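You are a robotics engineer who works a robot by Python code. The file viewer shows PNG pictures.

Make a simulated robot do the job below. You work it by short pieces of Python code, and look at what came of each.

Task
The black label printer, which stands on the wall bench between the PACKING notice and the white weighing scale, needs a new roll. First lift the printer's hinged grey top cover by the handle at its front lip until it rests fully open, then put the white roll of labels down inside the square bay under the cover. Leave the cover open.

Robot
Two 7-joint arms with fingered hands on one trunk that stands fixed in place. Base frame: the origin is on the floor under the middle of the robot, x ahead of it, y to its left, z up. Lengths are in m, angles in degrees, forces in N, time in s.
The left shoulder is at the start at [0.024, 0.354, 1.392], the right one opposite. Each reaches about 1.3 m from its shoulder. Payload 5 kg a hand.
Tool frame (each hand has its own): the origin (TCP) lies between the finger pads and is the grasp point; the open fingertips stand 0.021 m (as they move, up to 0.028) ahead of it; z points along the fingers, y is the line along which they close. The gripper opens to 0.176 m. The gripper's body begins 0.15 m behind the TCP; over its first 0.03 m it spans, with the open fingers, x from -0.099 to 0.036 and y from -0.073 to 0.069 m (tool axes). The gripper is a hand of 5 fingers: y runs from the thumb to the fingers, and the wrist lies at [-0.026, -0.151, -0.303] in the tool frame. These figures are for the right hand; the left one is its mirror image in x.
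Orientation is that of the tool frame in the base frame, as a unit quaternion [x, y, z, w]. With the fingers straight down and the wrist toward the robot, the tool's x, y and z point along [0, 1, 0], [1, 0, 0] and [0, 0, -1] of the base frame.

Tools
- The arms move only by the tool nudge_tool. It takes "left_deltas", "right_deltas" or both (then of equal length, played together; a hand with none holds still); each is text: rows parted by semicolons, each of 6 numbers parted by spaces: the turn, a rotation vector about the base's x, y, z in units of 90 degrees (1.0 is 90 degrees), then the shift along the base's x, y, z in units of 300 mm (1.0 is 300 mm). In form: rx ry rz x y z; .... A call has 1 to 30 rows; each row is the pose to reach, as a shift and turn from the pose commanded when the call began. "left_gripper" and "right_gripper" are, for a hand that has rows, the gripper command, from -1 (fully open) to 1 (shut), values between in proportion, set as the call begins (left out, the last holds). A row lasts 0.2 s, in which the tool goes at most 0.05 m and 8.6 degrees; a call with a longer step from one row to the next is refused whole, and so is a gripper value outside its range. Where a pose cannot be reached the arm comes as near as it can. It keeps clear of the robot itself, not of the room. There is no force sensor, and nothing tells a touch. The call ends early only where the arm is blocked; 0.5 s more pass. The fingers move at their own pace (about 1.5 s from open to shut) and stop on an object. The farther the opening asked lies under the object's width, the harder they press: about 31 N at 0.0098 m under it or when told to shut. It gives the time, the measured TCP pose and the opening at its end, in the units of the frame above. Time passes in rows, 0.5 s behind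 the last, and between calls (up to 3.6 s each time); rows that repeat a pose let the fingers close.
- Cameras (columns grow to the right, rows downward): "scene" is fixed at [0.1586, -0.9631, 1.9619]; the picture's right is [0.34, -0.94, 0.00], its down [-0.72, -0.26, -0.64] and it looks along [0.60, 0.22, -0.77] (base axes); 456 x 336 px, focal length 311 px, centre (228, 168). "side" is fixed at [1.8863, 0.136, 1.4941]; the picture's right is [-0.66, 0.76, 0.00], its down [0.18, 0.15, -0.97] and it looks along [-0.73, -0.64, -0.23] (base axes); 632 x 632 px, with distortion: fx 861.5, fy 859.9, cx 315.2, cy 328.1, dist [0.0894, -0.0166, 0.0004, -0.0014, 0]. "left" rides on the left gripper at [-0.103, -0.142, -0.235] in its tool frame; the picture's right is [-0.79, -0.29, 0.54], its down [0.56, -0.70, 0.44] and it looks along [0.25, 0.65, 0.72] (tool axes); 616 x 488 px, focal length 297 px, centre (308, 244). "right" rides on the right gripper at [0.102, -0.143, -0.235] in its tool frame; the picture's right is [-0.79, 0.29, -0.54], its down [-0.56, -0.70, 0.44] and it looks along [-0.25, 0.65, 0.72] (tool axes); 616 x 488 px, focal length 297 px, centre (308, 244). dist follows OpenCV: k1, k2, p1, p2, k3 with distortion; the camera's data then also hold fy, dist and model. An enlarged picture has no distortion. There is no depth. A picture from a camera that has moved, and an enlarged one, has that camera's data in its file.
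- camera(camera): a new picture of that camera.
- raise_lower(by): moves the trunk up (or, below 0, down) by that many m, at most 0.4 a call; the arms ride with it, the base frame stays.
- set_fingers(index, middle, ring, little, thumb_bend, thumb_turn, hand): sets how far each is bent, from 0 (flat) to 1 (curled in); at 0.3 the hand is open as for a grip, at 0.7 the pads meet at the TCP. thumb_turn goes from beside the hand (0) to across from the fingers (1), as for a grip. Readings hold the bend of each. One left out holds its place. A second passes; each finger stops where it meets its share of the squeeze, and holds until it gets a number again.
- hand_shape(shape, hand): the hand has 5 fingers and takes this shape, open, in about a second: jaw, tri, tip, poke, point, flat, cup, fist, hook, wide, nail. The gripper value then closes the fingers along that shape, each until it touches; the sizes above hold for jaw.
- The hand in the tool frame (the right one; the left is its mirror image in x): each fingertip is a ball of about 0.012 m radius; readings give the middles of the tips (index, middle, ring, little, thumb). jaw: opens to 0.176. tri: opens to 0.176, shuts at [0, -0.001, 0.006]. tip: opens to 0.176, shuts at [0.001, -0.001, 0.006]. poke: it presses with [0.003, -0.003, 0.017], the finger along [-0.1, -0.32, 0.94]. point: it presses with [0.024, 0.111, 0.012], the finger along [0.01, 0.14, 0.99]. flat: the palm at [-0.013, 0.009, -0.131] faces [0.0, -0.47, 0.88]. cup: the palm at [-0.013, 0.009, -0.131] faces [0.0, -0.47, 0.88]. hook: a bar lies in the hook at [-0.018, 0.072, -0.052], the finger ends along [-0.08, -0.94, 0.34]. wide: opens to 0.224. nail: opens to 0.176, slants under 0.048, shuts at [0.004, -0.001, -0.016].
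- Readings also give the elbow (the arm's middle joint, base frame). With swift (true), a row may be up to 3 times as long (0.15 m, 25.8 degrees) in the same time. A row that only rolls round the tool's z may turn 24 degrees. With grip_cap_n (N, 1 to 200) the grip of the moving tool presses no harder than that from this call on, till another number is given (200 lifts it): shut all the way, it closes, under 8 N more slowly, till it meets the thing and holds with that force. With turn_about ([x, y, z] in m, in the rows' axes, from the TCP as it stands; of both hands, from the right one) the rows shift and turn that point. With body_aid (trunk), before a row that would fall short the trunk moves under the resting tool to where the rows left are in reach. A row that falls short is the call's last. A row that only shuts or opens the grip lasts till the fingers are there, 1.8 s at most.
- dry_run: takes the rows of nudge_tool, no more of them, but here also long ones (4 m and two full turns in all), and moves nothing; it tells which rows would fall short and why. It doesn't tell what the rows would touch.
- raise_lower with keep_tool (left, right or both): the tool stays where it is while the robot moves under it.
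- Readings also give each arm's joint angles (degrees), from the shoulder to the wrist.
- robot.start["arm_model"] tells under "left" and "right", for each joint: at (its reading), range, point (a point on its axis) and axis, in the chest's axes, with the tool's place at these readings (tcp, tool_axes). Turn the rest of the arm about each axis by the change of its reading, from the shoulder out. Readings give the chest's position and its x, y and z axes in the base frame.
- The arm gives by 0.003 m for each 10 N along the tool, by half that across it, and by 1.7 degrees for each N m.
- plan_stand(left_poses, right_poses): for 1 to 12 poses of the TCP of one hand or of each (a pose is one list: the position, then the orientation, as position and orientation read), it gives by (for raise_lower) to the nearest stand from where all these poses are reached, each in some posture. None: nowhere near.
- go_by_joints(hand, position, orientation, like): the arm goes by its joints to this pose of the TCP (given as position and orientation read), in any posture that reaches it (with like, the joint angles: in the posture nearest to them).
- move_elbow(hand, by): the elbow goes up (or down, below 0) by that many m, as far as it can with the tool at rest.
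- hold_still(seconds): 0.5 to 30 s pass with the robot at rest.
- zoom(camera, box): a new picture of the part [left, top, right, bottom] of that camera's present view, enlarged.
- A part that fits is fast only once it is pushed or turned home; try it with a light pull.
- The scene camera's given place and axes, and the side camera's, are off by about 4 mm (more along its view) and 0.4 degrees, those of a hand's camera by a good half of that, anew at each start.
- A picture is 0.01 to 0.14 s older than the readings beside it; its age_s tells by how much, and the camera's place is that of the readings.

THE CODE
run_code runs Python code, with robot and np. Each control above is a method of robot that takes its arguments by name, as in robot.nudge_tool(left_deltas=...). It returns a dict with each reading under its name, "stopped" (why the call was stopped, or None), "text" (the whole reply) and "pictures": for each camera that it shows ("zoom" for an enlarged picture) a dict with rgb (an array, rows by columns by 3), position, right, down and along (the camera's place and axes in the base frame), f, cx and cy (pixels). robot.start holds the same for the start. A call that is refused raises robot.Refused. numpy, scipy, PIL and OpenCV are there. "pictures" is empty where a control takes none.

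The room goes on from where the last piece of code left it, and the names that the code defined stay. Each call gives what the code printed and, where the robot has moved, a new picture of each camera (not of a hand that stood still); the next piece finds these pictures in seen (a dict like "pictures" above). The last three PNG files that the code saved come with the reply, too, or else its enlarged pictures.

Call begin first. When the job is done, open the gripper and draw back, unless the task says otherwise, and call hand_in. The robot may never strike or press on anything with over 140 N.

Request:
begin()

```text
The code runs in /workdir/runs/start0.
time: 0.0
left_position: [0.7855, -0.1065, 1.3501]
left_orientation: [0.707, 0.707, 0.0, 0.0]
left_width: 0.1754
left_shape: jaw
left_bend: [0.3, 0.3, 0.3, 0.3, 0.3, 0.97]
left_fingertips: [[-0.0103, 0.1003, 0.006], [0.0194, 0.1002, 0.0068], [0.0483, 0.1012, 0.0], [0.0751, 0.0982, -0.0318], [0.0002, -0.1005, 0.0038]]
left_joint angles: [115.3, 4.8, -89.4, 81.1, -103.2, 87.4, -103.5]
left_elbow: [0.4803, 0.3591, 1.603]
right_position: [0.5589, -0.6565, 1.3251]
right_orientation: [0.709, 0.705, 0.001, -0.003]
right_width: 0.1754
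right_shape: jaw
right_bend: [0.3, 0.3, 0.3, 0.3, 0.3, 0.97]
right_fingertips: [[0.0111, 0.1003, 0.006], [-0.0183, 0.1002, 0.0069], [-0.0475, 0.1002, -0.0003], [-0.0746, 0.0977, -0.0323], [-0.0003, -0.1013, 0.0049]]
right_joint angles: [34.8, 114.0, -17.2, 120.0, 102.3, -60.4, 24.1]
right_elbow: [-0.053, -0.8158, 1.5703]
trunk travel left (down, up): [-0.55, 0.251]
chest position: [0.0251, 0.0008, 1.3918]
chest axes: [[0.9995, -0.0001, -0.0317], [0.0001, 1.0, 0.0001], [0.0317, -0.0001, 0.9995]]
at 0 s; pictures: scene, right, left, side
```

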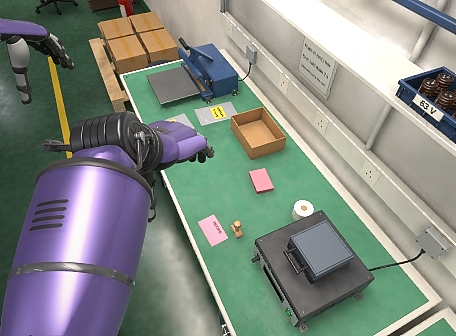

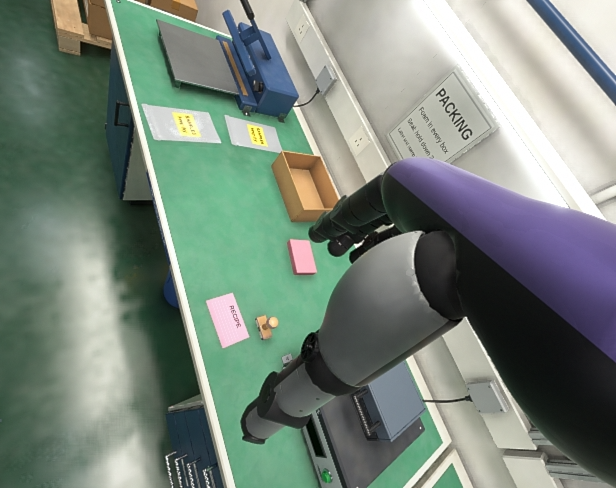

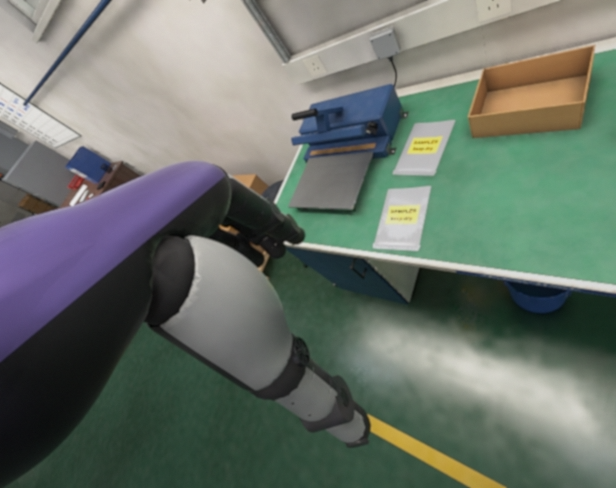

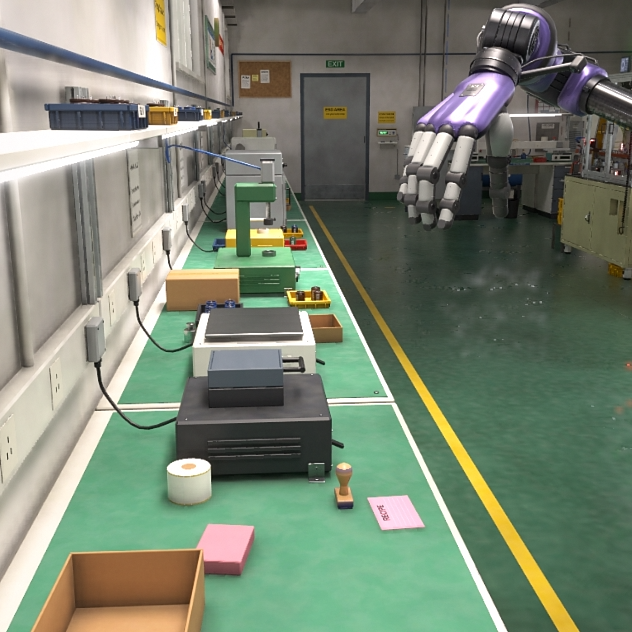

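```python
import numpy as np
from PIL import Image
print(robot.start.keys())
print(robot.start["arm_model"])
for k,v in robot.start["pictures"].items():
    print(k,{a:b for a,b in v.items() if a!='rgb'})
z1=robot.zoom(camera="scene",box=[240,185,390,335])
z2=robot.zoom(camera="side",box=[150,330,370,550])
for z in (z1,z2):
    print({a:b for a,b in z["pictures"]["zoom"].items() if a!='rgb'}, z["pictures"]["zoom"]["rgb"].shape)
```

```text
dict_keys(['stopped', 'text', 'time', 'left_position', 'left_orientation', 'left_width', 'left_shape', 'left_bend', 'left_fingertips', 'left_joint angles', 'left_elbow', 'right_position', 'right_orientation', 'right_width', 'right_shape', 'right_bend', 'right_fingertips', 'right_joint angles', 'right_elbow', 'trunk travel left (down, up)', 'chest position', 'chest axes', 'pictures', 'arm_model'])
{'left': {'at': [115.3, 4.76, -89.43, 81.06, -103.24, 87.41, -103.48], 'range': [[-66.0, 170.0], [-23.0, 147.0], [-147.0, 147.0], [2.0, 144.0], [-164.0, 164.0], [-115.0, 115.0], [-172.0, 172.0]], 'point': [[0.0, 0.2686, 0.0001], [0.0, 0.3543, 0.0001], [0.134, 0.3667, 0.0658], [0.4492, 0.3591, 0.2208], [0.512, 0.2246, 0.2532], [0.5773, -0.0798, 0.2886], [0.6124, -0.0798, 0.2463]], 'axis': [[0.0, -1.0, 0.0001], [-0.4403, 0.0001, 0.8978], [-0.8947, -0.083, -0.4388], [0.441, -0.0101, -0.8974], [-0.2083, 0.9715, -0.1133], [0.7488, 0.2329, 0.6205], [-0.638, -0.0006, 0.7701]], 'slides': [False, False, False, False, False, False, False], 'tcp': [0.7418, -0.1059, -0.0068], 'tool_axes': [[-0.0002, 1.0, 0.0006], [0.9989, 0.0002, 0.0461], [0.0461, 0.0006, -0.9989]]}, 'right': {'at': [34.76, 114.01, -17.2, 119.97, 102.31, -60.35, 24.15], 'range': [[-66.0, 170.0], [-23.0, 147.0], [-147.0, 147.0], [2.0, 144.0], [-164.0, 164.0], [-115.0, 115.0], [-172.0, 172.0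]], 'point': [[0.0, -0.2682, 0.0002], [0.0, -0.3539, 0.0002], [-0.0355, -0.4907, 0.0497], [-0.0839, -0.8144, 0.1778], [0.0625, -0.7937, 0.213], [0.3531, -0.6834, 0.2525], [0.3882, -0.6833, 0.2101]], 'axis': [[0.0, -1.0, 0.0001], [-0.8133, -0.0001, -0.5818], [-0.2367, -0.9135, 0.331], [-0.2672, 0.3888, 0.8817], [0.9275, 0.3521, 0.1259], [0.3124, -0.9147, 0.2563], [0.6373, 0.0018, -0.7706]], 'slides': [False, False, False, False, False, False, False], 'tcp': [0.5174, -0.6562, -0.0429], 'tool_axes': [[0.0031, 1.0, 0.0048], [0.999, -0.0033, 0.0452], [0.0452, 0.0047, -0.999]]}}
scene {'position': array([ 0.1586, -0.9631,  1.9619]), 'right': array([ 0.3399, -0.9405,  0.    ]), 'down': array([-0.7224, -0.2611, -0.6403]), 'along': array([ 0.6022,  0.2176, -0.7681]), 'f': 310.7, 'cx': 228.0, 'cy': 168.0, 'age_s': 0.048}
right {'position': array([ 0.4166, -0.555 ,  1.5603]), 'right': array([ 0.2847, -0.7957,  0.5346]), 'down': array([-0.705 , -0.5517, -0.4456]), 'along': array([ 0.6495, -0.2501, -0.718 ]), 'f': 297.1, 'cx': 308.0, 'cy': 244.0, 'age_s': 0.032}
left {'position': array([ 0.6433, -0.2083,  1.5855]), 'right': array([-0.2874, -0.7899, -0.5417]), 'down': array([-0.702 ,  0.5585, -0.4421]), 'along': array([ 0.6517,  0.2533, -0.715 ]), 'f': 297.1, 'cx': 308.0, 'cy': 244.0, 'age_s': 0.047}
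side {'position': array([1.8863, 0.136 , 1.4941]), 'right': array([-0.6557,  0.755 ,  0.    ]), 'down': array([ 0.1768,  0.1536, -0.9722]), 'along': array([-0.734 , -0.6375, -0.2342]), 'f': 861.5, 'cx': 315.2, 'cy': 328.1, 'fy': 859.9, 'dist': array([ 0.0894, -0.0166,  0.0004, -0.0014,  0.    ]), 'model': 'radial', 'age_s': 0.046}
{'position': array([ 0.1586, -0.9631,  1.9619]), 'right': array([ 0.3399, -0.9405,  0.    ]), 'down': array([-0.7224, -0.2611, -0.6403]), 'along': array([ 0.6022,  0.2176, -0.7681]), 'f': 696.0, 'cx': 33.1, 'cy': -38.1, 'age_s': 0.048} (336, 456, 3)
{'position': array([1.8863, 0.136 , 1.4941]), 'right': array([-0.6557,  0.755 ,  0.    ]), 'down': array([ 0.1768,  0.1536, -0.9722]), 'along': array([-0.734 , -0.6375, -0.2342]), 'f': 2482.8, 'cx': 474.1, 'cy': -5.2, 'age_s': 0.046} (632, 632, 3)
at 0 s; pictures: 002_zoom.png, 003_zoom.png
```

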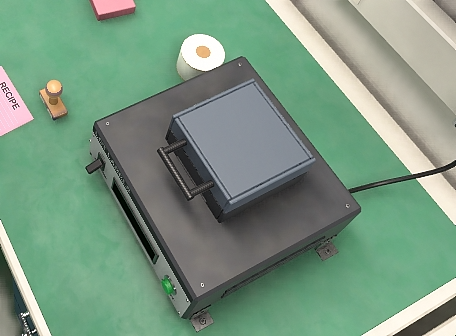

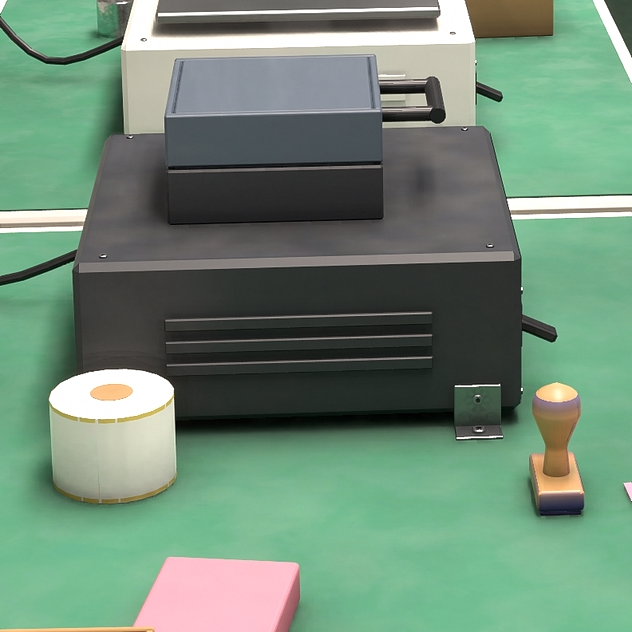

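```python
import cv2
from scipy.spatial.transform import Rotation as Rot
np.set_printoptions(precision=4,suppress=True)
def ray(p,u,v):
    if 'dist' in p and p.get('dist') is not None:
        K=np.array([[p['f'],0,p['cx']],[0,p['fy'],p['cy']],[0,0,1]])
        x,y=cv2.undistortPoints(np.array([[[u,v]]],float),K,np.array(p['dist']))[0,0]
    else:
        x=(u-p['cx'])/p['f'];y=(v-p['cy'])/p['f']
    d=np.array(p['along'])+x*np.array(p['right'])+y*np.array(p['down'])
    return np.array(p['position']),d/np.linalg.norm(d)
def tri(*obs):
    A=np.zeros((3,3));b=np.zeros(3);rs=[]
    for p,u,v in obs:
        o,d=ray(p,u,v);M=np.eye(3)-np.outer(d,d);A+=M;b+=M@o;rs.append((o,M))
    X=np.linalg.solve(A,b)
    return X,[round(float(np.linalg.norm(M@(X-o))),4) for o,M in rs]
def onz(p,u,v,z):
    o,d=ray(p,u,v);return o+d*(z-o[2])/d[2]
def proj(p,X):
    r=np.array(X)-np.array(p['position'])
    z=r@p['along'];x=r@p['right']/z;y=r@p['down']/z
    if 'dist' in p:
        k=p['dist'];r2=x*x+y*y;s=1+k[0]*r2+k[1]*r2*r2
        return np.array([p['cx']+p['f']*x*s,p['cy']+p['fy']*y*s])
    return np.array([p['cx']+p['f']*x,p['cy']+p['f']*y])
S=z1["pictures"]["zoom"];D=z2["pictures"]["zoom"]
for n,a,b in [("cov back+",(254,79),(164,115)),("cov back-",(315,160),(175,58)),("cov front-",(222,208),(376,54)),("cov front+",(173,116),(382,110)),
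  ("roll top",(203,52),(111,392)),("screw f+",(108,124),(490,245)),("screw b+",(239,64),(103,256)),("screw b-",(347,205),(130,138)),("screw f-",(202,285),(464,129)),("stamp",(54,86),(556,392)),("hand +",(161,150),(438,116)),("hand -",(189,197),(432,82))]:
    print(n,*tri((S,*a),(D,*b)))
z3=robot.zoom(camera="scene",box=[270,210,365,290])
z4=robot.zoom(camera="side",box=[200,325,320,445])
z5=robot.zoom(camera="side",box=[140,430,240,530])
```

```text
cov back+ [ 0.7927 -1.0968  1.0164] [0.0014, 0.0014]
cov back- [ 0.6889 -1.1987  1.0176] [0.0007, 0.0007]
cov front- [ 0.5796 -1.0903  1.0157] [0.0045, 0.0045]
cov front+ [ 0.6873 -0.9919  1.0169] [0.002, 0.002]
roll top [ 0.914  -1.0202  0.8728] [0.0021, 0.0021]
screw f+ [ 0.6818 -0.8992  0.9386] [0.0025, 0.0025]
screw b+ [ 0.8659 -1.0795  0.9382] [0.0015, 0.0015]
screw b- [ 0.6759 -1.2686  0.9394] [0.0018, 0.0018]
screw f- [ 0.4922 -1.0878  0.9404] [0.0021, 0.0021]
stamp [ 0.7481 -0.7869  0.8839] [0.0022, 0.0022]
hand + [ 0.6354 -0.9874  1.0021] [0.0026, 0.0026]
hand - [ 0.5799 -1.0411  1.0051] [0.0012, 0.0012]
at 0 s; pictures: 004_zoom.png, 005_zoom.png, 006_zoom.png
```

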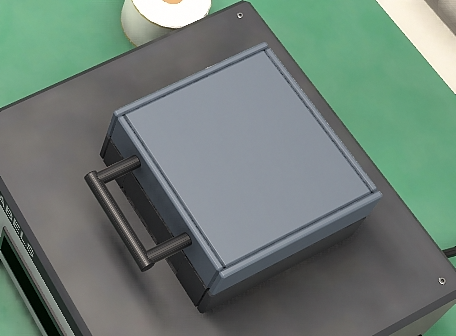

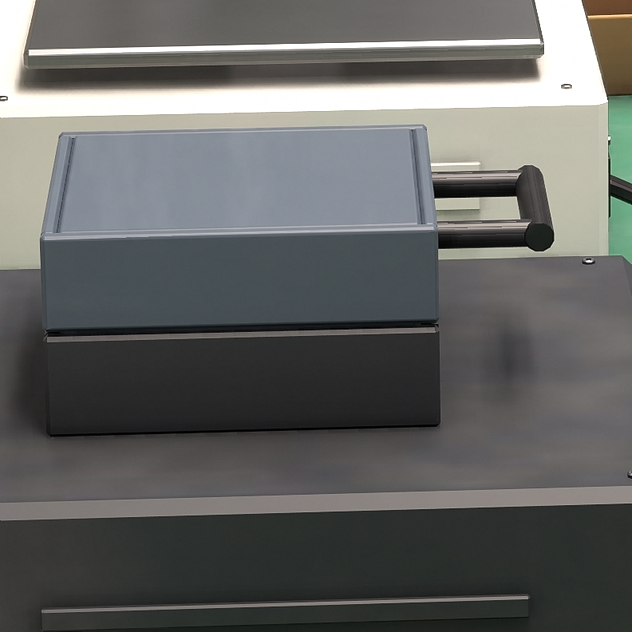

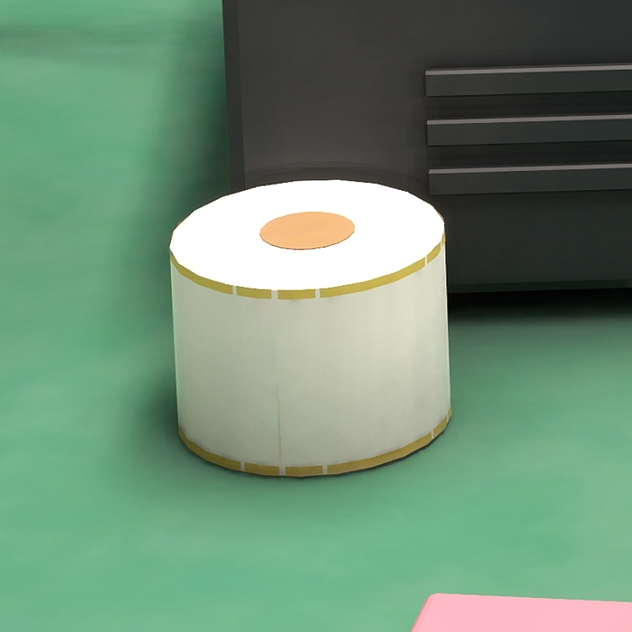

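```python
S2=z3["pictures"]["zoom"];D2=z4["pictures"]["zoom"];D3=z5["pictures"]["zoom"]
A=np.array([np.cos(np.radians(45.2)),np.sin(np.radians(45.2)),0]);B=np.array([A[1],-A[0],0]);U=np.array([0,0,1.])
C0=np.array([0.687,-1.094,0])
def loc(X): r=np.array(X)-C0; return np.array([r@A,r@B,r[2]])
def W(a,b,z): return C0+a*A+b*B+z*U
for n,a,b in [("cov back+",(267,44),(40,236)),("cov back-",(382,195),(60,133)),("cov front-",(220,277),(426,125)),("cov front+",(114,112),(438,228)),
  ("bar +",(91,176),(540,237)),("bar -",(146,266),(528,176))]:
    X,e=tri((S2,*a),(D2,*b));print(n,X,loc(X),e)
def ona(p,u,v,a):
    o,d=ray(p,u,v);return o+d*(a-(o-C0)@A)/(d@A)
for n,q in [("split back",(44,334)),("split front",(439,324)),("base back",(48,435)),("base front",(440,425))]:
    print(n,loc(ona(D2,*q,0.072)))
print("bar dia",np.linalg.norm(ona(D2,526,237,0.04)-ona(D2,554,237,0.04)))
print("roll",onz(D3,307,230,0.8728),np.linalg.norm(onz(D3,170,245,0.8728)-onz(D3,445,222,0.8728)), loc(onz(D3,307,230,0.8728)))
X=onz(D3,310,291,0.8728);print(loc(X),loc(ona(D3,315,476,loc(X)[0])))

def Rtool(pitch,yaw=0,roll=0):
    # pitch: tool z below horizontal, heading B turned by yaw (ccw); y is 'up/away'
    p=np.radians(pitch)
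    z=np.cos(p)*B-np.sin(p)*U;y=np.sin(p)*B+np.cos(p)*U;x=np.cross(y,z)
    return Rot.from_rotvec(np.radians(yaw)*U)*Rot.from_matrix(np.c_[x,y,z])*Rot.from_rotvec([0,0,np.radians(roll)])
last=robot.start
cmd={'p':np.array(last['right_position']),'R':Rot.from_quat(last['right_orientation'])}
def sync(r=None):
    r=r or last
    cmd['p']=np.array(r['right_position']);cmd['R']=Rot.from_quat(r['right_orientation'])
def rows_of(poses):
    out=[]
    for p,R in poses:
        rv=(R*cmd['R'].inv()).as_rotvec()/(np.pi/2);d=(np.array(p)-cmd['p'])/0.3
        out.append(" ".join("%.5f"%v for v in np.r_[rv,d]))
    return "; ".join(out)
def interp(p0,R0,p1,R1,step=0.03,ang=6):
    rv=(R1*R0.inv()).as_rotvec()
    n=int(max(1,np.ceil(np.linalg.norm(p1-p0)/step),np.ceil(np.degrees(np.linalg.norm(rv))/ang)))
    return [(p0+(p1-p0)*i/n,Rot.from_rotvec(rv*i/n)*R0) for i in range(1,n+1)]
def show(r):
    p=np.array(r['right_position']);R=Rot.from_quat(r['right_orientation'])
    print("t",r['time'],"stopped",r['stopped'],"loc",loc(p),"err(a,b,z)",loc(p)-loc(cmd['p']),"rot err",np.degrees((R*cmd['R'].inv()).as_rotvec()).round(2),"w",r['right_width'])
    print("  joints",r['right_joint angles'],"elbow",loc(r['right_elbow']),"bend",r['right_bend'])
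def play(poses,**kw):
    global last
    for i in range(0,len(poses),30):
        ch=poses[i:i+30]
        r=robot.nudge_tool(right_deltas=rows_of(ch),**kw);last=r
        cmd['p'],cmd['R']=np.array(ch[-1][0]),ch[-1][1]
        show(r)
        if r['stopped']:
            print(r['text']);sync(r);break
    return r
def goto(p,R=None,step=0.03,ang=6,**kw):
    R=R if R is not None else cmd['R']
    return play(interp(cmd['p'],cmd['R'],np.array(p),R,step,ang),**kw)
def dry(poses):
    print(robot.dry_run(right_deltas=rows_of(poses))['text'])
print(Rtool(35).as_matrix(), loc(cmd['p']))
P1=W(0,-0.25,1.12)
dry(interp(cmd['p'],cmd['R'],P1,Rtool(35)))
```

```text
cov back+ [ 0.7921 -1.0974  1.0162] [0.0717 0.077  1.0162] [0.0016, 0.0016]
cov back- [ 0.6889 -1.1992  1.0173] [-0.0733  0.0755  1.0173] [0.0013, 0.0013]
cov front- [ 0.5839 -1.0939  1.0177] [-0.0726 -0.0732  1.0177] [0.0012, 0.0012]
cov front+ [ 0.6878 -0.9914  1.0167] [ 0.0733 -0.0717  1.0167] [0.0021, 0.0021]
bar + [ 0.6355 -0.9869  1.0024] [ 0.0397 -0.112   1.0024] [0.0023, 0.0023]
bar - [ 0.5793 -1.0424  1.0046] [-0.0393 -0.1128  1.0046] [0.0013, 0.0013]
split back [0.072  0.0752 0.9771]
split front [ 0.072  -0.0738  0.9776]
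base back [0.072  0.0748 0.937 ]
base front [ 0.072  -0.0738  0.9373]
bar dia 0.01081948174470474
roll [ 0.9138 -1.0171  0.8728] 0.07948647042838317 [0.2144 0.1067 0.8728]
[0.2592 0.1028 0.8728] [0.2592 0.1033 0.816 ]
[[ 0.7046  0.407   0.5812]
 [ 0.7096 -0.4042 -0.5772]
 [-0.      0.8192 -0.5736]] [ 0.2202 -0.3992  1.3251]
every row is in reach
right fingertips at the last pose, as now bent (base frame): [[0.559, -0.954, 1.198], [0.539, -0.976, 1.198], [0.515, -0.993, 1.202], [0.476, -0.992, 1.218], [0.469, -0.88, 1.034]]
at 0 s; pictures: scene, side
```

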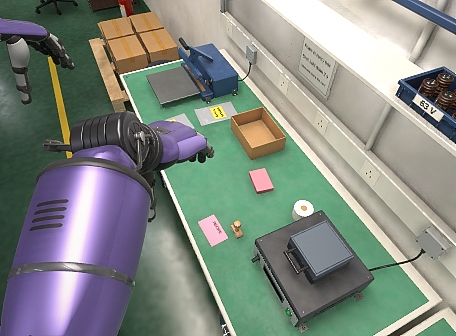

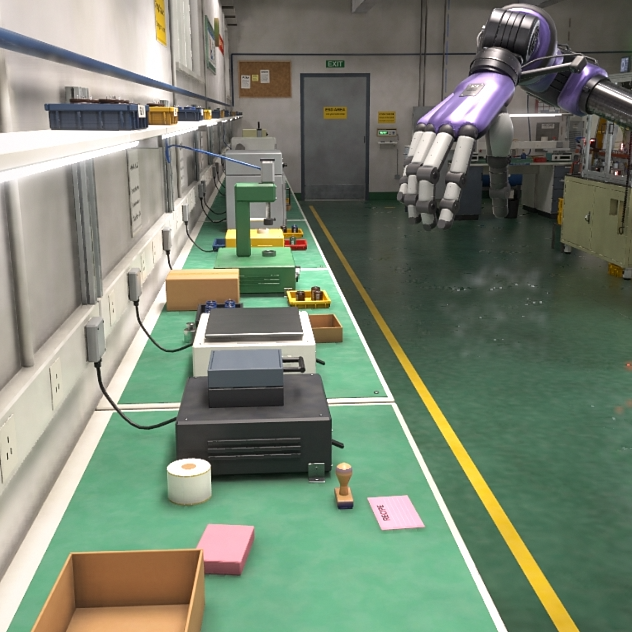

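```python
r=goto(P1,Rtool(35))
r=robot.hand_shape(shape="tri",hand="right");print(r['right_fingertips'],r['right_bend'])
r=play([(cmd['p'],cmd['R'])]*8,right_gripper=0.8);print(r['right_fingertips'])
z=robot.zoom(camera="side",box=[280,220,540,480])
```

```text
t 3.6 stopped None loc [-0.0017 -0.2529  1.1192] err(a,b,z) [-0.0017 -0.0029 -0.0008] rot err [-0.39 -0.05  0.1 ] w 0.1758
  joints [74.3, 112.4, -112.0, 131.7, -35.9, -73.8, 124.4] elbow [-0.3891 -0.7702  1.4224] bend [0.3, 0.3, 0.3, 0.3, 0.3, 0.97]
[[0.0151, 0.0989, 0.0061], [-0.0138, 0.1007, 0.0073], [-0.0437, -0.0133, -0.0928], [-0.0637, -0.0155, -0.0993], [0.0006, -0.1026, 0.0036]] [0.31, 0.3, 0.94, 0.93, 0.3, 0.97]
t 9.2 stopped None loc [-0.0015 -0.253   1.1202] err(a,b,z) [-0.0015 -0.003   0.0002] rot err [-0.39 -0.05  0.1 ] w 0.0158
  joints [74.3, 112.5, -111.8, 131.8, -35.7, -73.7, 124.2] elbow [-0.3862 -0.7682  1.4249] bend [0.66, 0.66, 0.95, 0.96, 0.66, 1.0]
[[0.0155, 0.0213, 0.0072], [-0.0149, 0.0208, 0.0075], [-0.0425, -0.0128, -0.0966], [-0.0642, -0.0139, -0.1081], [0.0, -0.0234, 0.0065]]
at 9 s; pictures: scene, right, side, 012_zoom.png
```

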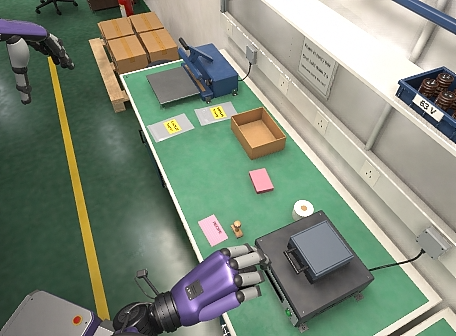

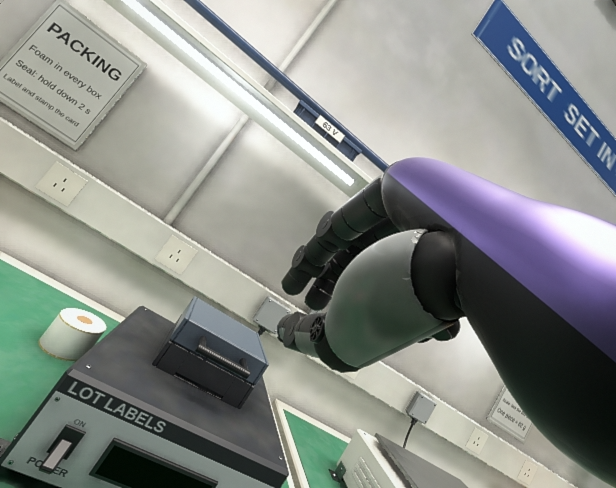

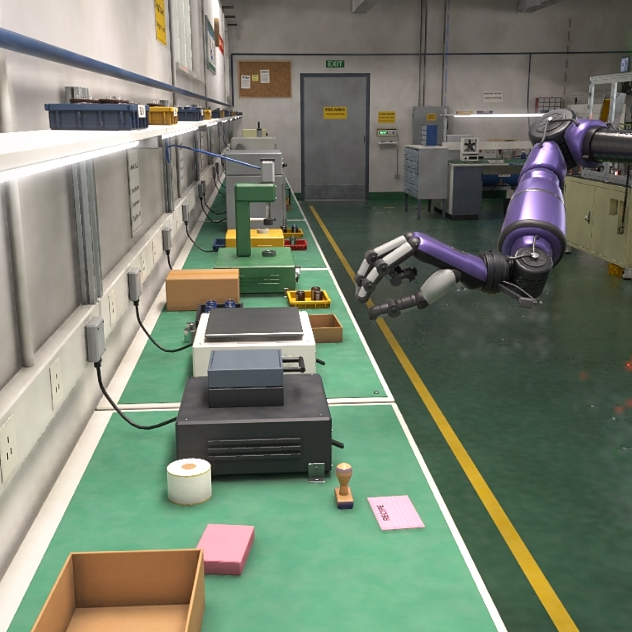

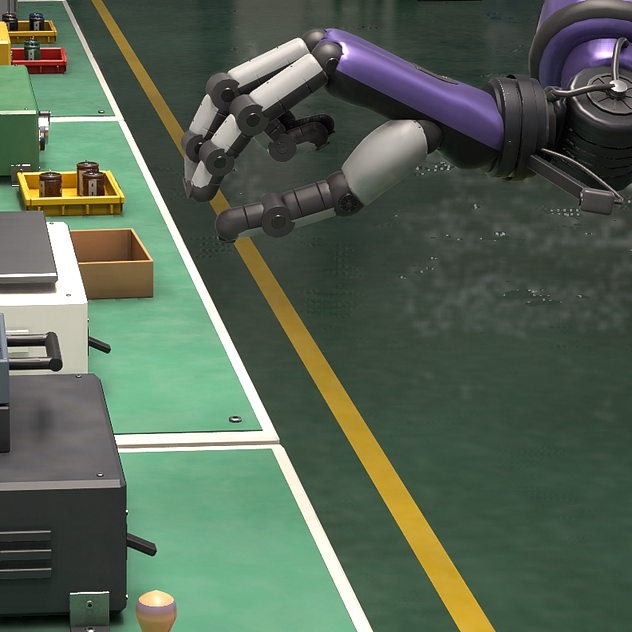

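```python
sc=robot.start['pictures']['scene'];sd=robot.start['pictures']['side']
def line_bz(*obs):
    M=[];v=[]
    for p,u,w in obs:
        o,d=ray(p,u,w);n=np.cross(d,A);n/=np.linalg.norm(n);M.append([n@B,n[2]]);v.append(n@(o-C0))
    return np.linalg.lstsq(np.array(M),np.array(v),rcond=None)[0]
Image.fromarray(sc['rgb']).resize((1368,1008),Image.LANCZOS).save('sc.png')
print("shelf edge",line_bz((sc,400,105),(sd,100,138)))
hp=r['pictures']['right']
print("bar ends in the hand cam",proj(hp,W(0.04,-0.1124,1.0035)),proj(hp,W(-0.04,-0.1124,1.0035)))
zz=robot.zoom(camera="right",box=[140,280,290,410]);H1=zz['pictures']['zoom']
print(proj(H1,W(0.04,-0.1124,1.0035)),proj(H1,W(-0.04,-0.1124,1.0035)))
HB,HZ=0.075,0.978
BAR=np.array([-0.1124,1.0035])
def barpos(th,a=0):
    t=np.radians(th);d=BAR-np.array([HB,HZ])
    return W(a,HB+d[0]*np.cos(t)+d[1]*np.sin(t),HZ-d[0]*np.sin(t)+d[1]*np.cos(t))
poses=[(barpos(0)-0.06*Rtool(25).as_matrix()[:,2],Rtool(25))]+[(barpos(t),Rtool(25+t*0.5)) for t in range(0,111,10)]
for t in range(0,121,15):print(t,loc(barpos(t)))
dry(poses)
```

```text
shelf edge [0.1817 1.4694]
Traceback (most recent call last):
  File "code5", line 10, in <module>
    hp=r['pictures']['right']
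       ~~~~~~~~~~~~~^^^^^^^^^
KeyError: 'right'
at 9 s; pictures: sc.png
```

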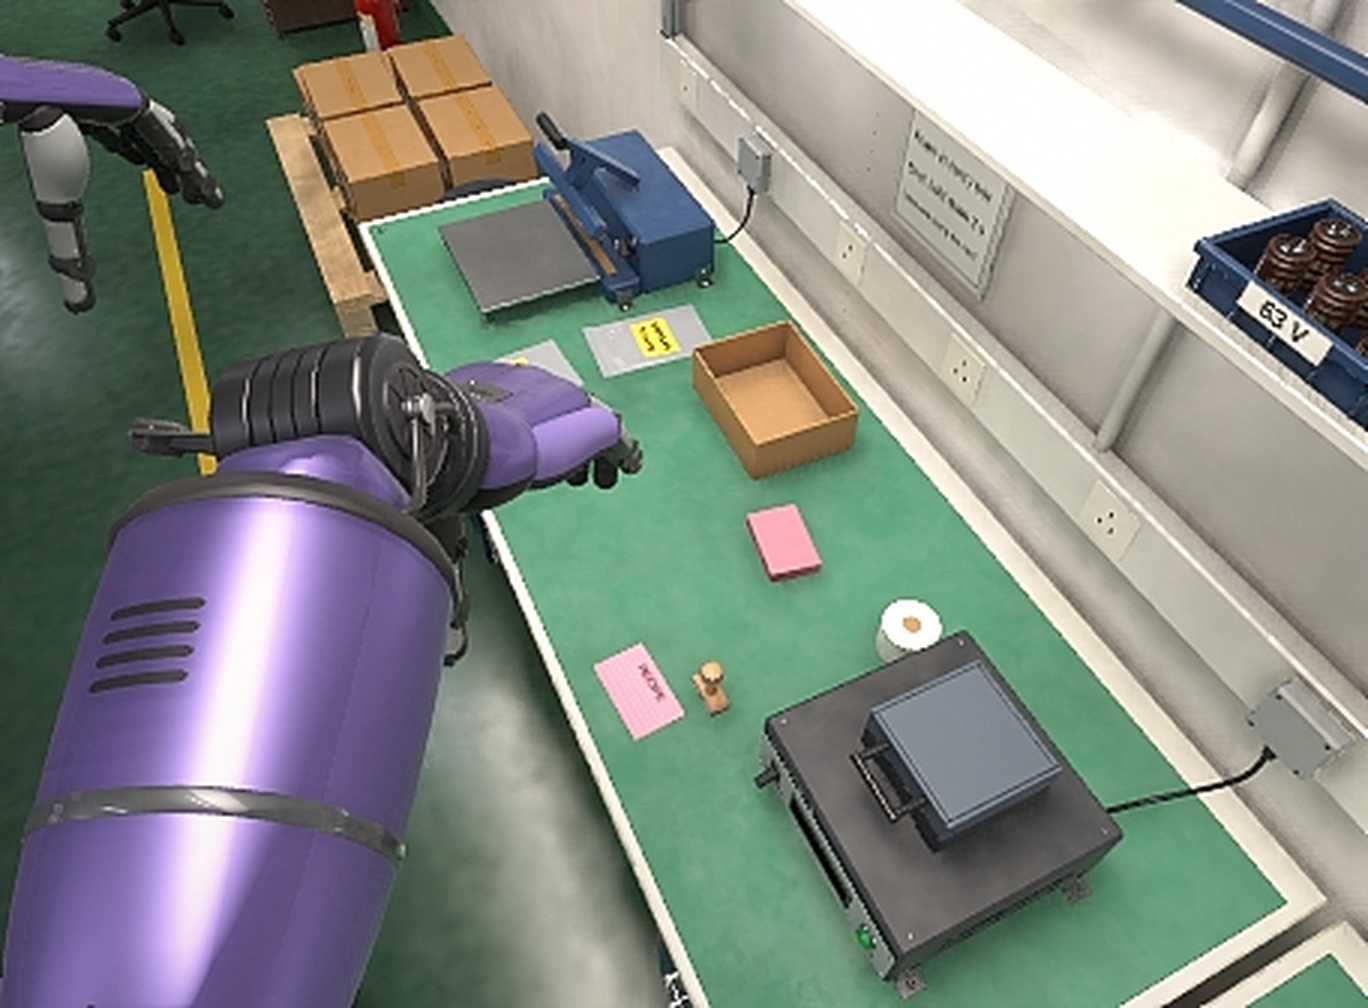

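```python
zz=robot.zoom(camera="right",box=[140,280,290,410]);H1=zz['pictures']['zoom']
print(proj(H1,W(0.04,-0.1124,1.0035)),proj(H1,W(-0.04,-0.1124,1.0035)))
HB,HZ=0.075,0.978
BAR=np.array([-0.1124,1.0035])
def barpos(th,a=0):
    t=np.radians(th);d=BAR-np.array([HB,HZ])
    return W(a,HB+d[0]*np.cos(t)+d[1]*np.sin(t),HZ-d[0]*np.sin(t)+d[1]*np.cos(t))
poses=[(barpos(0)-0.06*Rtool(25).as_matrix()[:,2],Rtool(25))]+[(barpos(t),Rtool(25+t*0.5)) for t in range(0,111,10)]
for t in range(0,121,15):print(t,loc(barpos(t)))
dry(poses)
```

```text
[259.5706 222.758 ] [447.4161 325.7039]
0 [-0.     -0.1124  1.0035]
15 [ 0.     -0.0994  1.0511]
30 [-0.     -0.0745  1.0938]
45 [ 0.     -0.0395  1.1285]
60 [0.     0.0034 1.153 ]
75 [-0.      0.0511  1.1656]
90 [0.     0.1005 1.1654]
105 [0.     0.1481 1.1524]
120 [-0.      0.1908  1.1275]
every row is in reach
right fingertips at the last pose, as now bent (base frame): [[0.827, -1.214, 1.142], [0.806, -1.235, 1.142], [0.75, -1.219, 1.238], [0.732, -1.232, 1.249], [0.785, -1.194, 1.135]]
at 9 s; pictures: scene, side, 014_zoom.png
```

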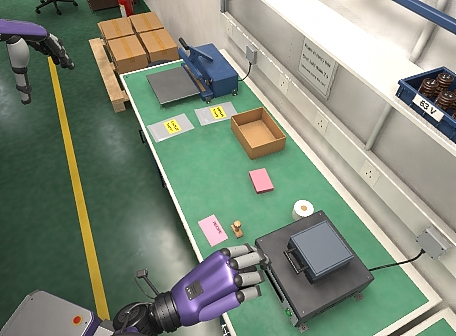

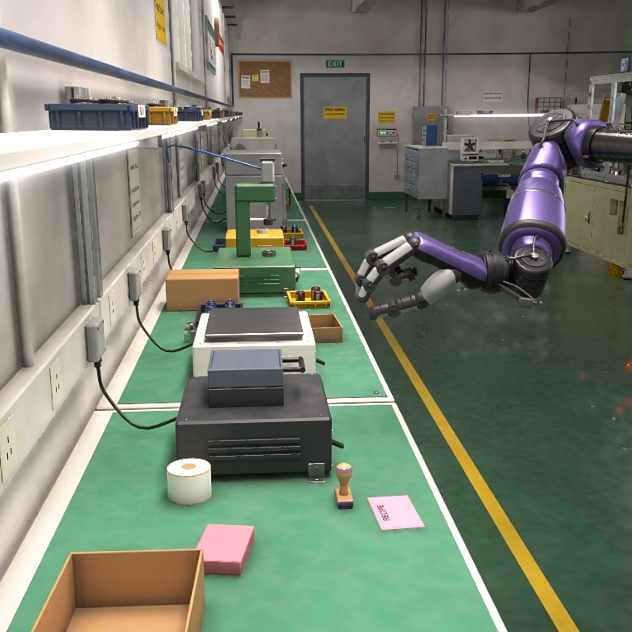

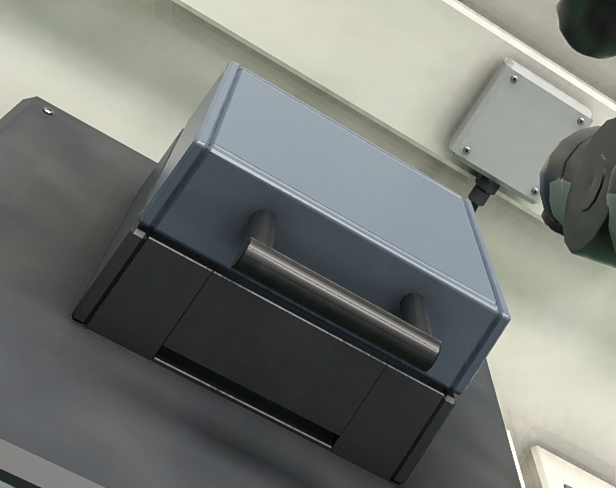

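```python
R0=Rtool(25)
r=goto(barpos(0)-0.075*R0.as_matrix()[:,2],R0,step=0.02,right_gripper=0.5)
print(r['right_fingertips'])
hp=robot.camera(camera="right")['pictures']['right']
c=proj(hp,barpos(0));print(c)
H2=robot.zoom(camera="right",box=[int(c[0]-90),int(c[1]-70),int(c[0]+90),int(c[1]+73)])['pictures']['zoom']
D4=robot.zoom(camera="side",box=[260,300,380,420])['pictures']['zoom']
S4=robot.zoom(camera="scene",box=[240,220,340,294])['pictures']['zoom']
def tips(r):
    R=Rot.from_quat(r['right_orientation']);return np.array(r['right_position'])+R.apply(np.array(r['right_fingertips']))
for t in tips(r)[[0,1,4]]: print(loc(t),proj(H2,t),proj(D4,t),proj(S4,t))
```

```text
t 10.9 stopped None loc [-0.0004 -0.1832  1.036 ] err(a,b,z) [-0.0004 -0.0028  0.0008] rot err [-0.47 -0.61  0.41] w 0.0413
  joints [70.4, 95.2, -122.1, 112.4, -46.3, -88.6, 141.4] elbow [-0.312  -0.6567  1.3821] bend [0.6, 0.6, 0.95, 0.96, 0.61, 1.0]
[[0.0151, 0.0343, 0.0076], [-0.0147, 0.0346, 0.0068], [-0.0425, -0.0128, -0.0966], [-0.0642, -0.0139, -0.1081], [0.0007, -0.0362, 0.0052]]
[266.7981 323.6305]
[ 0.0148 -0.1623  1.0642] [413.1935  60.7209] [343.6995 193.5105] [170.3603 168.2374]
[-0.015  -0.1627  1.0647] [490.3499 109.4624] [338.2722 173.7902] [193.5613 207.2046]
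[ 0.0003 -0.1933  1.0009] [378.7757 288.8981] [418.2451 338.3528] [131.4881 243.0879]
at 11 s; pictures: scene, right, side, 019_zoom.png, 020_zoom.png, 021_zoom.png
```

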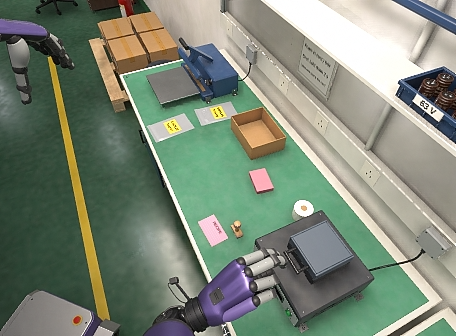

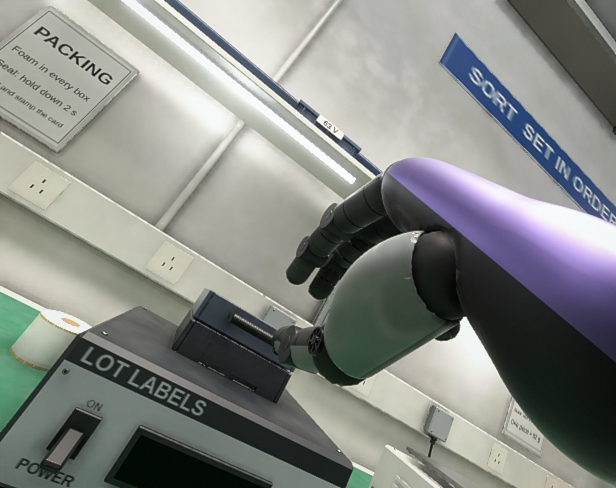

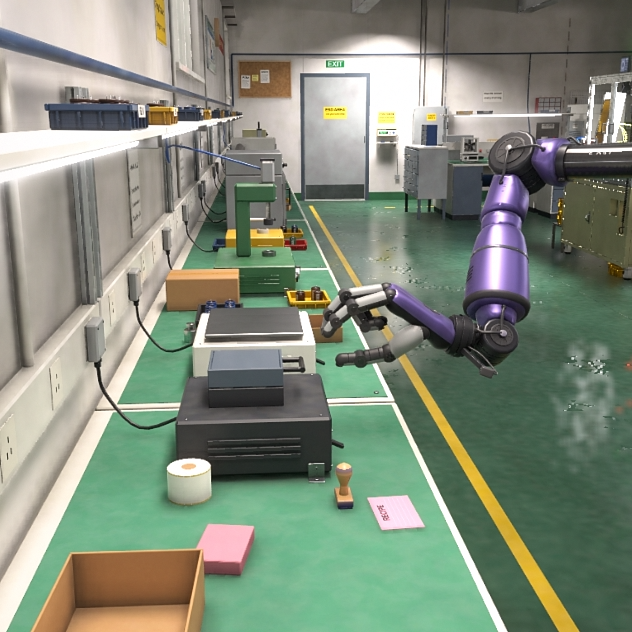

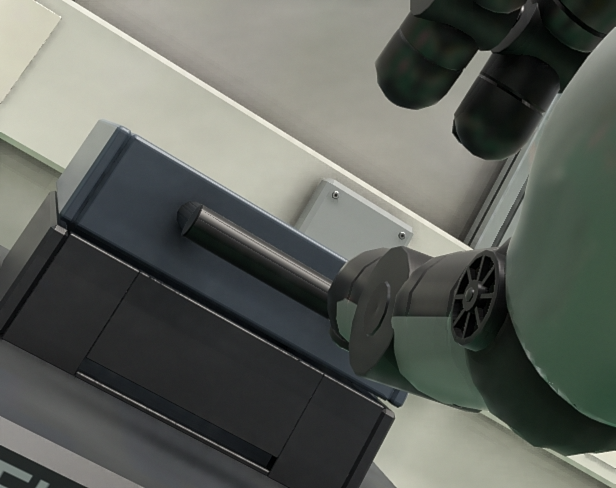

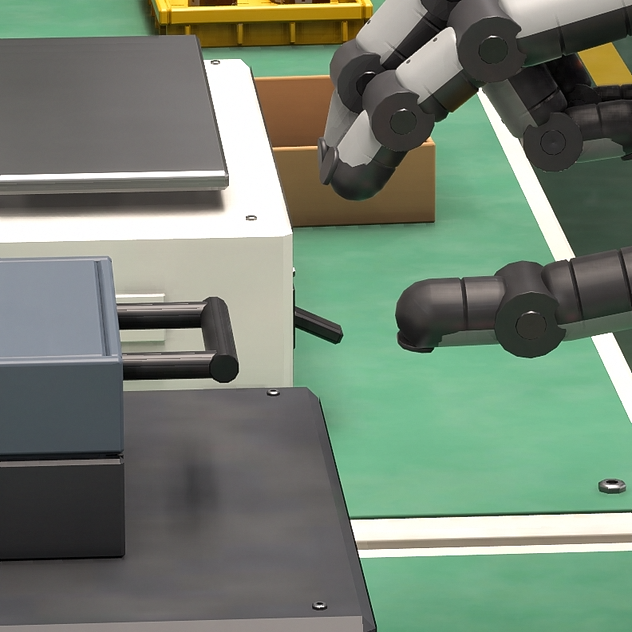

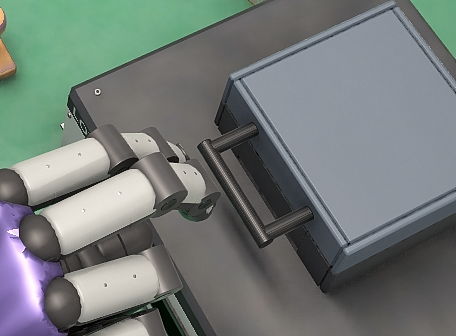

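```python
corr={'side':np.array([11,-26])/D4['f'],'scene':np.array([5,-5])/S4['f'],'right':np.array([0,12])/H2['f']}
def fix(p,name):
    q=dict(p);q['cx']=p['cx']+corr[name][0]*p['f'];q['cy']=p['cy']+corr[name][1]*p['f'];return q
S2c,D2c,H1c,H2c,D4c,S4c=fix(S2,'scene'),fix(D2,'side'),fix(H1,'right'),fix(H2,'right'),fix(D4,'side'),fix(S4,'scene')
for n,obs in [("bar+",[(S2c,91,176),(D2c,540,237),(H1c,242,252),(H2c,192,219)]),("bar-",[(S2c,146,266),(D2c,528,176),(H1c,434,356)]),
  ("cov f+",[(S2c,114,112),(D2c,438,228),(H1c,200,143),(H2c,120,124)]),("cov f-",[(S2c,220,277),(D2c,426,125),(H1c,510,316)]),
  ("cov b+",[(S2c,267,44),(D2c,40,236),(H1c,231,62)]),("cov b-",[(S2c,382,195),(D2c,60,133),(H1c,467,197)]),
  ("split f+",[(D2c,439,324),(H1c,136,230),(H2c,57,226)]),("screw f+",[(S4c,97,92),(D4c,320,605)]),("roll",[(fix(S,'scene'),203,52),(fix(D3,'side'),307,230)])]:
    X,e=tri(*obs);print(n,loc(X),e)
for n,q in [("split back",(44,334)),("split front",(439,324)),("base back",(48,435)),("base front",(440,425))]:
    print(n,loc(ona(D2c,*q,0.074)))
```

```text
bar+ [ 0.0412 -0.1104  0.9934] [0.0011, 0.0017, 0.0017, 0.0009]
bar- [-0.0389 -0.111   0.9942] [0.0017, 0.0016, 0.0014]
cov f+ [ 0.0743 -0.0702  1.0081] [0.0012, 0.0022, 0.0017, 0.0009]
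cov f- [-0.0716 -0.0709  1.008 ] [0.002, 0.0018, 0.0022]
cov b+ [0.0745 0.0792 1.0078] [0.002, 0.0017, 0.0027]
cov b- [-0.0707  0.0784  1.0088] [0.0027, 0.0023, 0.0038]
split f+ [ 0.0735 -0.0691  0.9688] [0.001, 0.0012, 0.0009]
screw f+ [ 0.1372 -0.1404  0.9284] [0.0011, 0.0011]
roll [0.2145 0.1103 0.8629] [0.0007, 0.0007]
split back [0.074  0.0795 0.9675]
split front [ 0.074  -0.0695  0.968 ]
base back [0.074  0.0792 0.9274]
base front [ 0.074  -0.0695  0.9276]
at 11 s; pictures: none, as the robot has not moved
```

```python
cmd['p']=cmd['p']-0.0010*A-0.0029*B
cmd['R']=Rot.from_rotvec(np.radians([-0.43,-0.33,0.25]))*cmd['R']
HB,HZ=0.079,0.968
BAR=np.array([-0.110,0.9938]);A0=0.001
def tcp_for(th,pitch,dz=0.002):
    R=Rtool(pitch);return barpos(th,A0)-dz*R.as_matrix()[:,2],R
p,R=tcp_for(0,25)
r=goto(p-0.04*R.as_matrix()[:,2],R,step=0.015)
r=goto(p,R,step=0.008)
def look(sidebox,scenebox=None,hand=True):
    out={}
    out['side']=fix(robot.zoom(camera="side",box=sidebox)['pictures']['zoom'],'side')
    if scenebox: out['scene']=fix(robot.zoom(camera="scene",box=scenebox)['pictures']['zoom'],'scene')
    if hand: out['right']=fix(robot.zoom(camera="right",box=[220,230,380,357])['pictures']['zoom'],'right')
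    return out
L=look([240,305,360,425],[250,220,350,294])
```

```text
t 12.5 stopped None loc [ 0.     -0.1469  1.0111] err(a,b,z) [-0.001   0.0012 -0.0004] rot err [0.08 0.38 0.21] w 0.0413
  joints [69.9, 91.8, -121.4, 106.6, -43.8, -86.0, 143.3] elbow [-0.2921 -0.6333  1.3672] bend [0.6, 0.6, 0.95, 0.96, 0.61, 1.0]
t 13.9 stopped None loc [ 0.0009 -0.1116  0.9925] err(a,b,z) [-0.0001  0.0002 -0.0021] rot err [ 0.15  0.38 -0.06] w 0.0413
  joints [69.0, 88.4, -120.9, 100.3, -42.5, -84.1, 146.2] elbow [-0.2706 -0.6173  1.3586] bend [0.6, 0.6, 0.95, 0.96, 0.61, 1.0]
at 14 s; pictures: scene, right, side, 025_zoom.png, 026_zoom.png, 027_zoom.png
```

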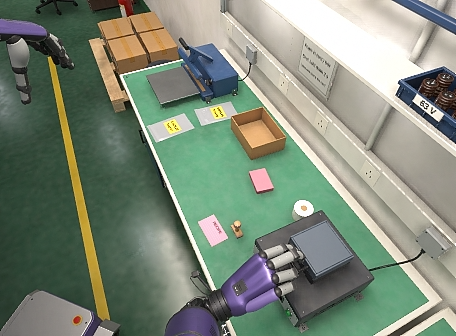

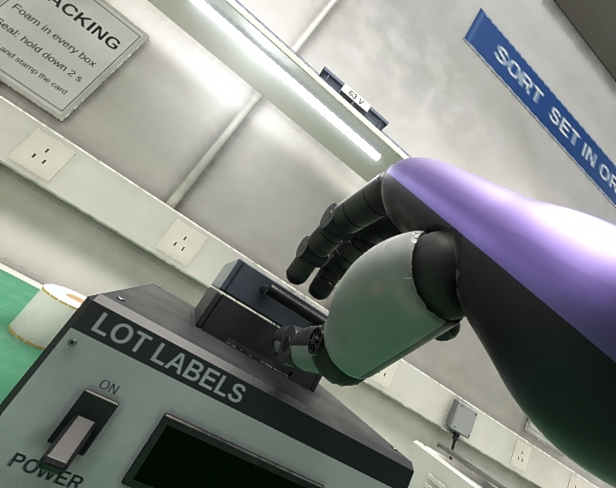

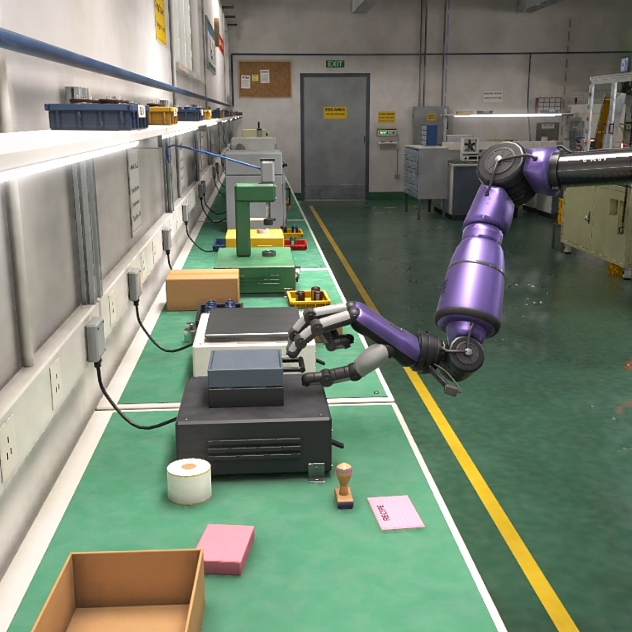

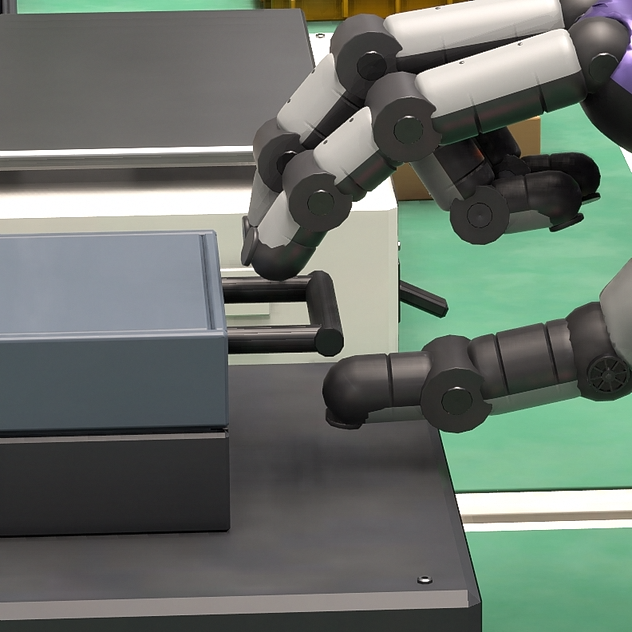

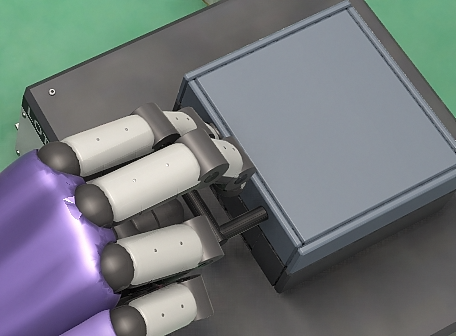

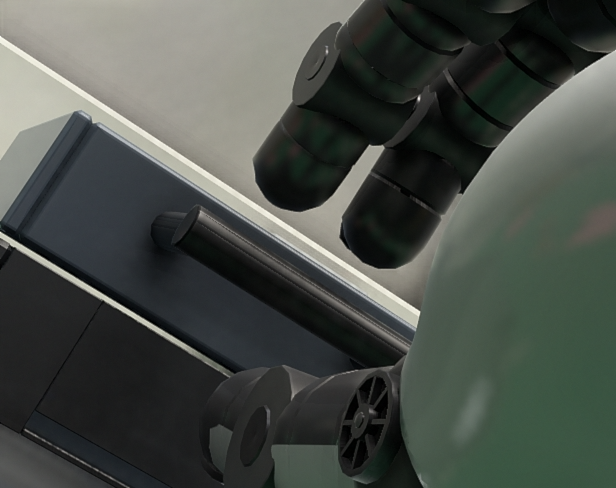

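```python
r=play([(cmd['p'],cmd['R'])]*6,right_gripper=1.0,grip_cap_n=18)
print(r['right_fingertips'])
L=look([240,305,360,425])
```

```text
t 16.6 stopped None loc [ 0.0014 -0.1107  0.9927] err(a,b,z) [ 0.0004  0.0012 -0.0019] rot err [0.16 0.35 0.08] w 0.0041
  joints [69.0, 88.4, -120.9, 100.1, -42.4, -84.1, 146.3] elbow [-0.2713 -0.6161  1.3584] bend [0.69, 0.7, 1.0, 1.0, 0.68, 1.0]
[[0.0162, 0.0125, 0.0077], [-0.0157, 0.0128, 0.0066], [-0.0432, -0.0109, -0.1129], [-0.0646, -0.0099, -0.1214], [0.0001, -0.0191, 0.0049]]
at 17 s; pictures: scene, right, side, 030_zoom.png, 031_zoom.png
```

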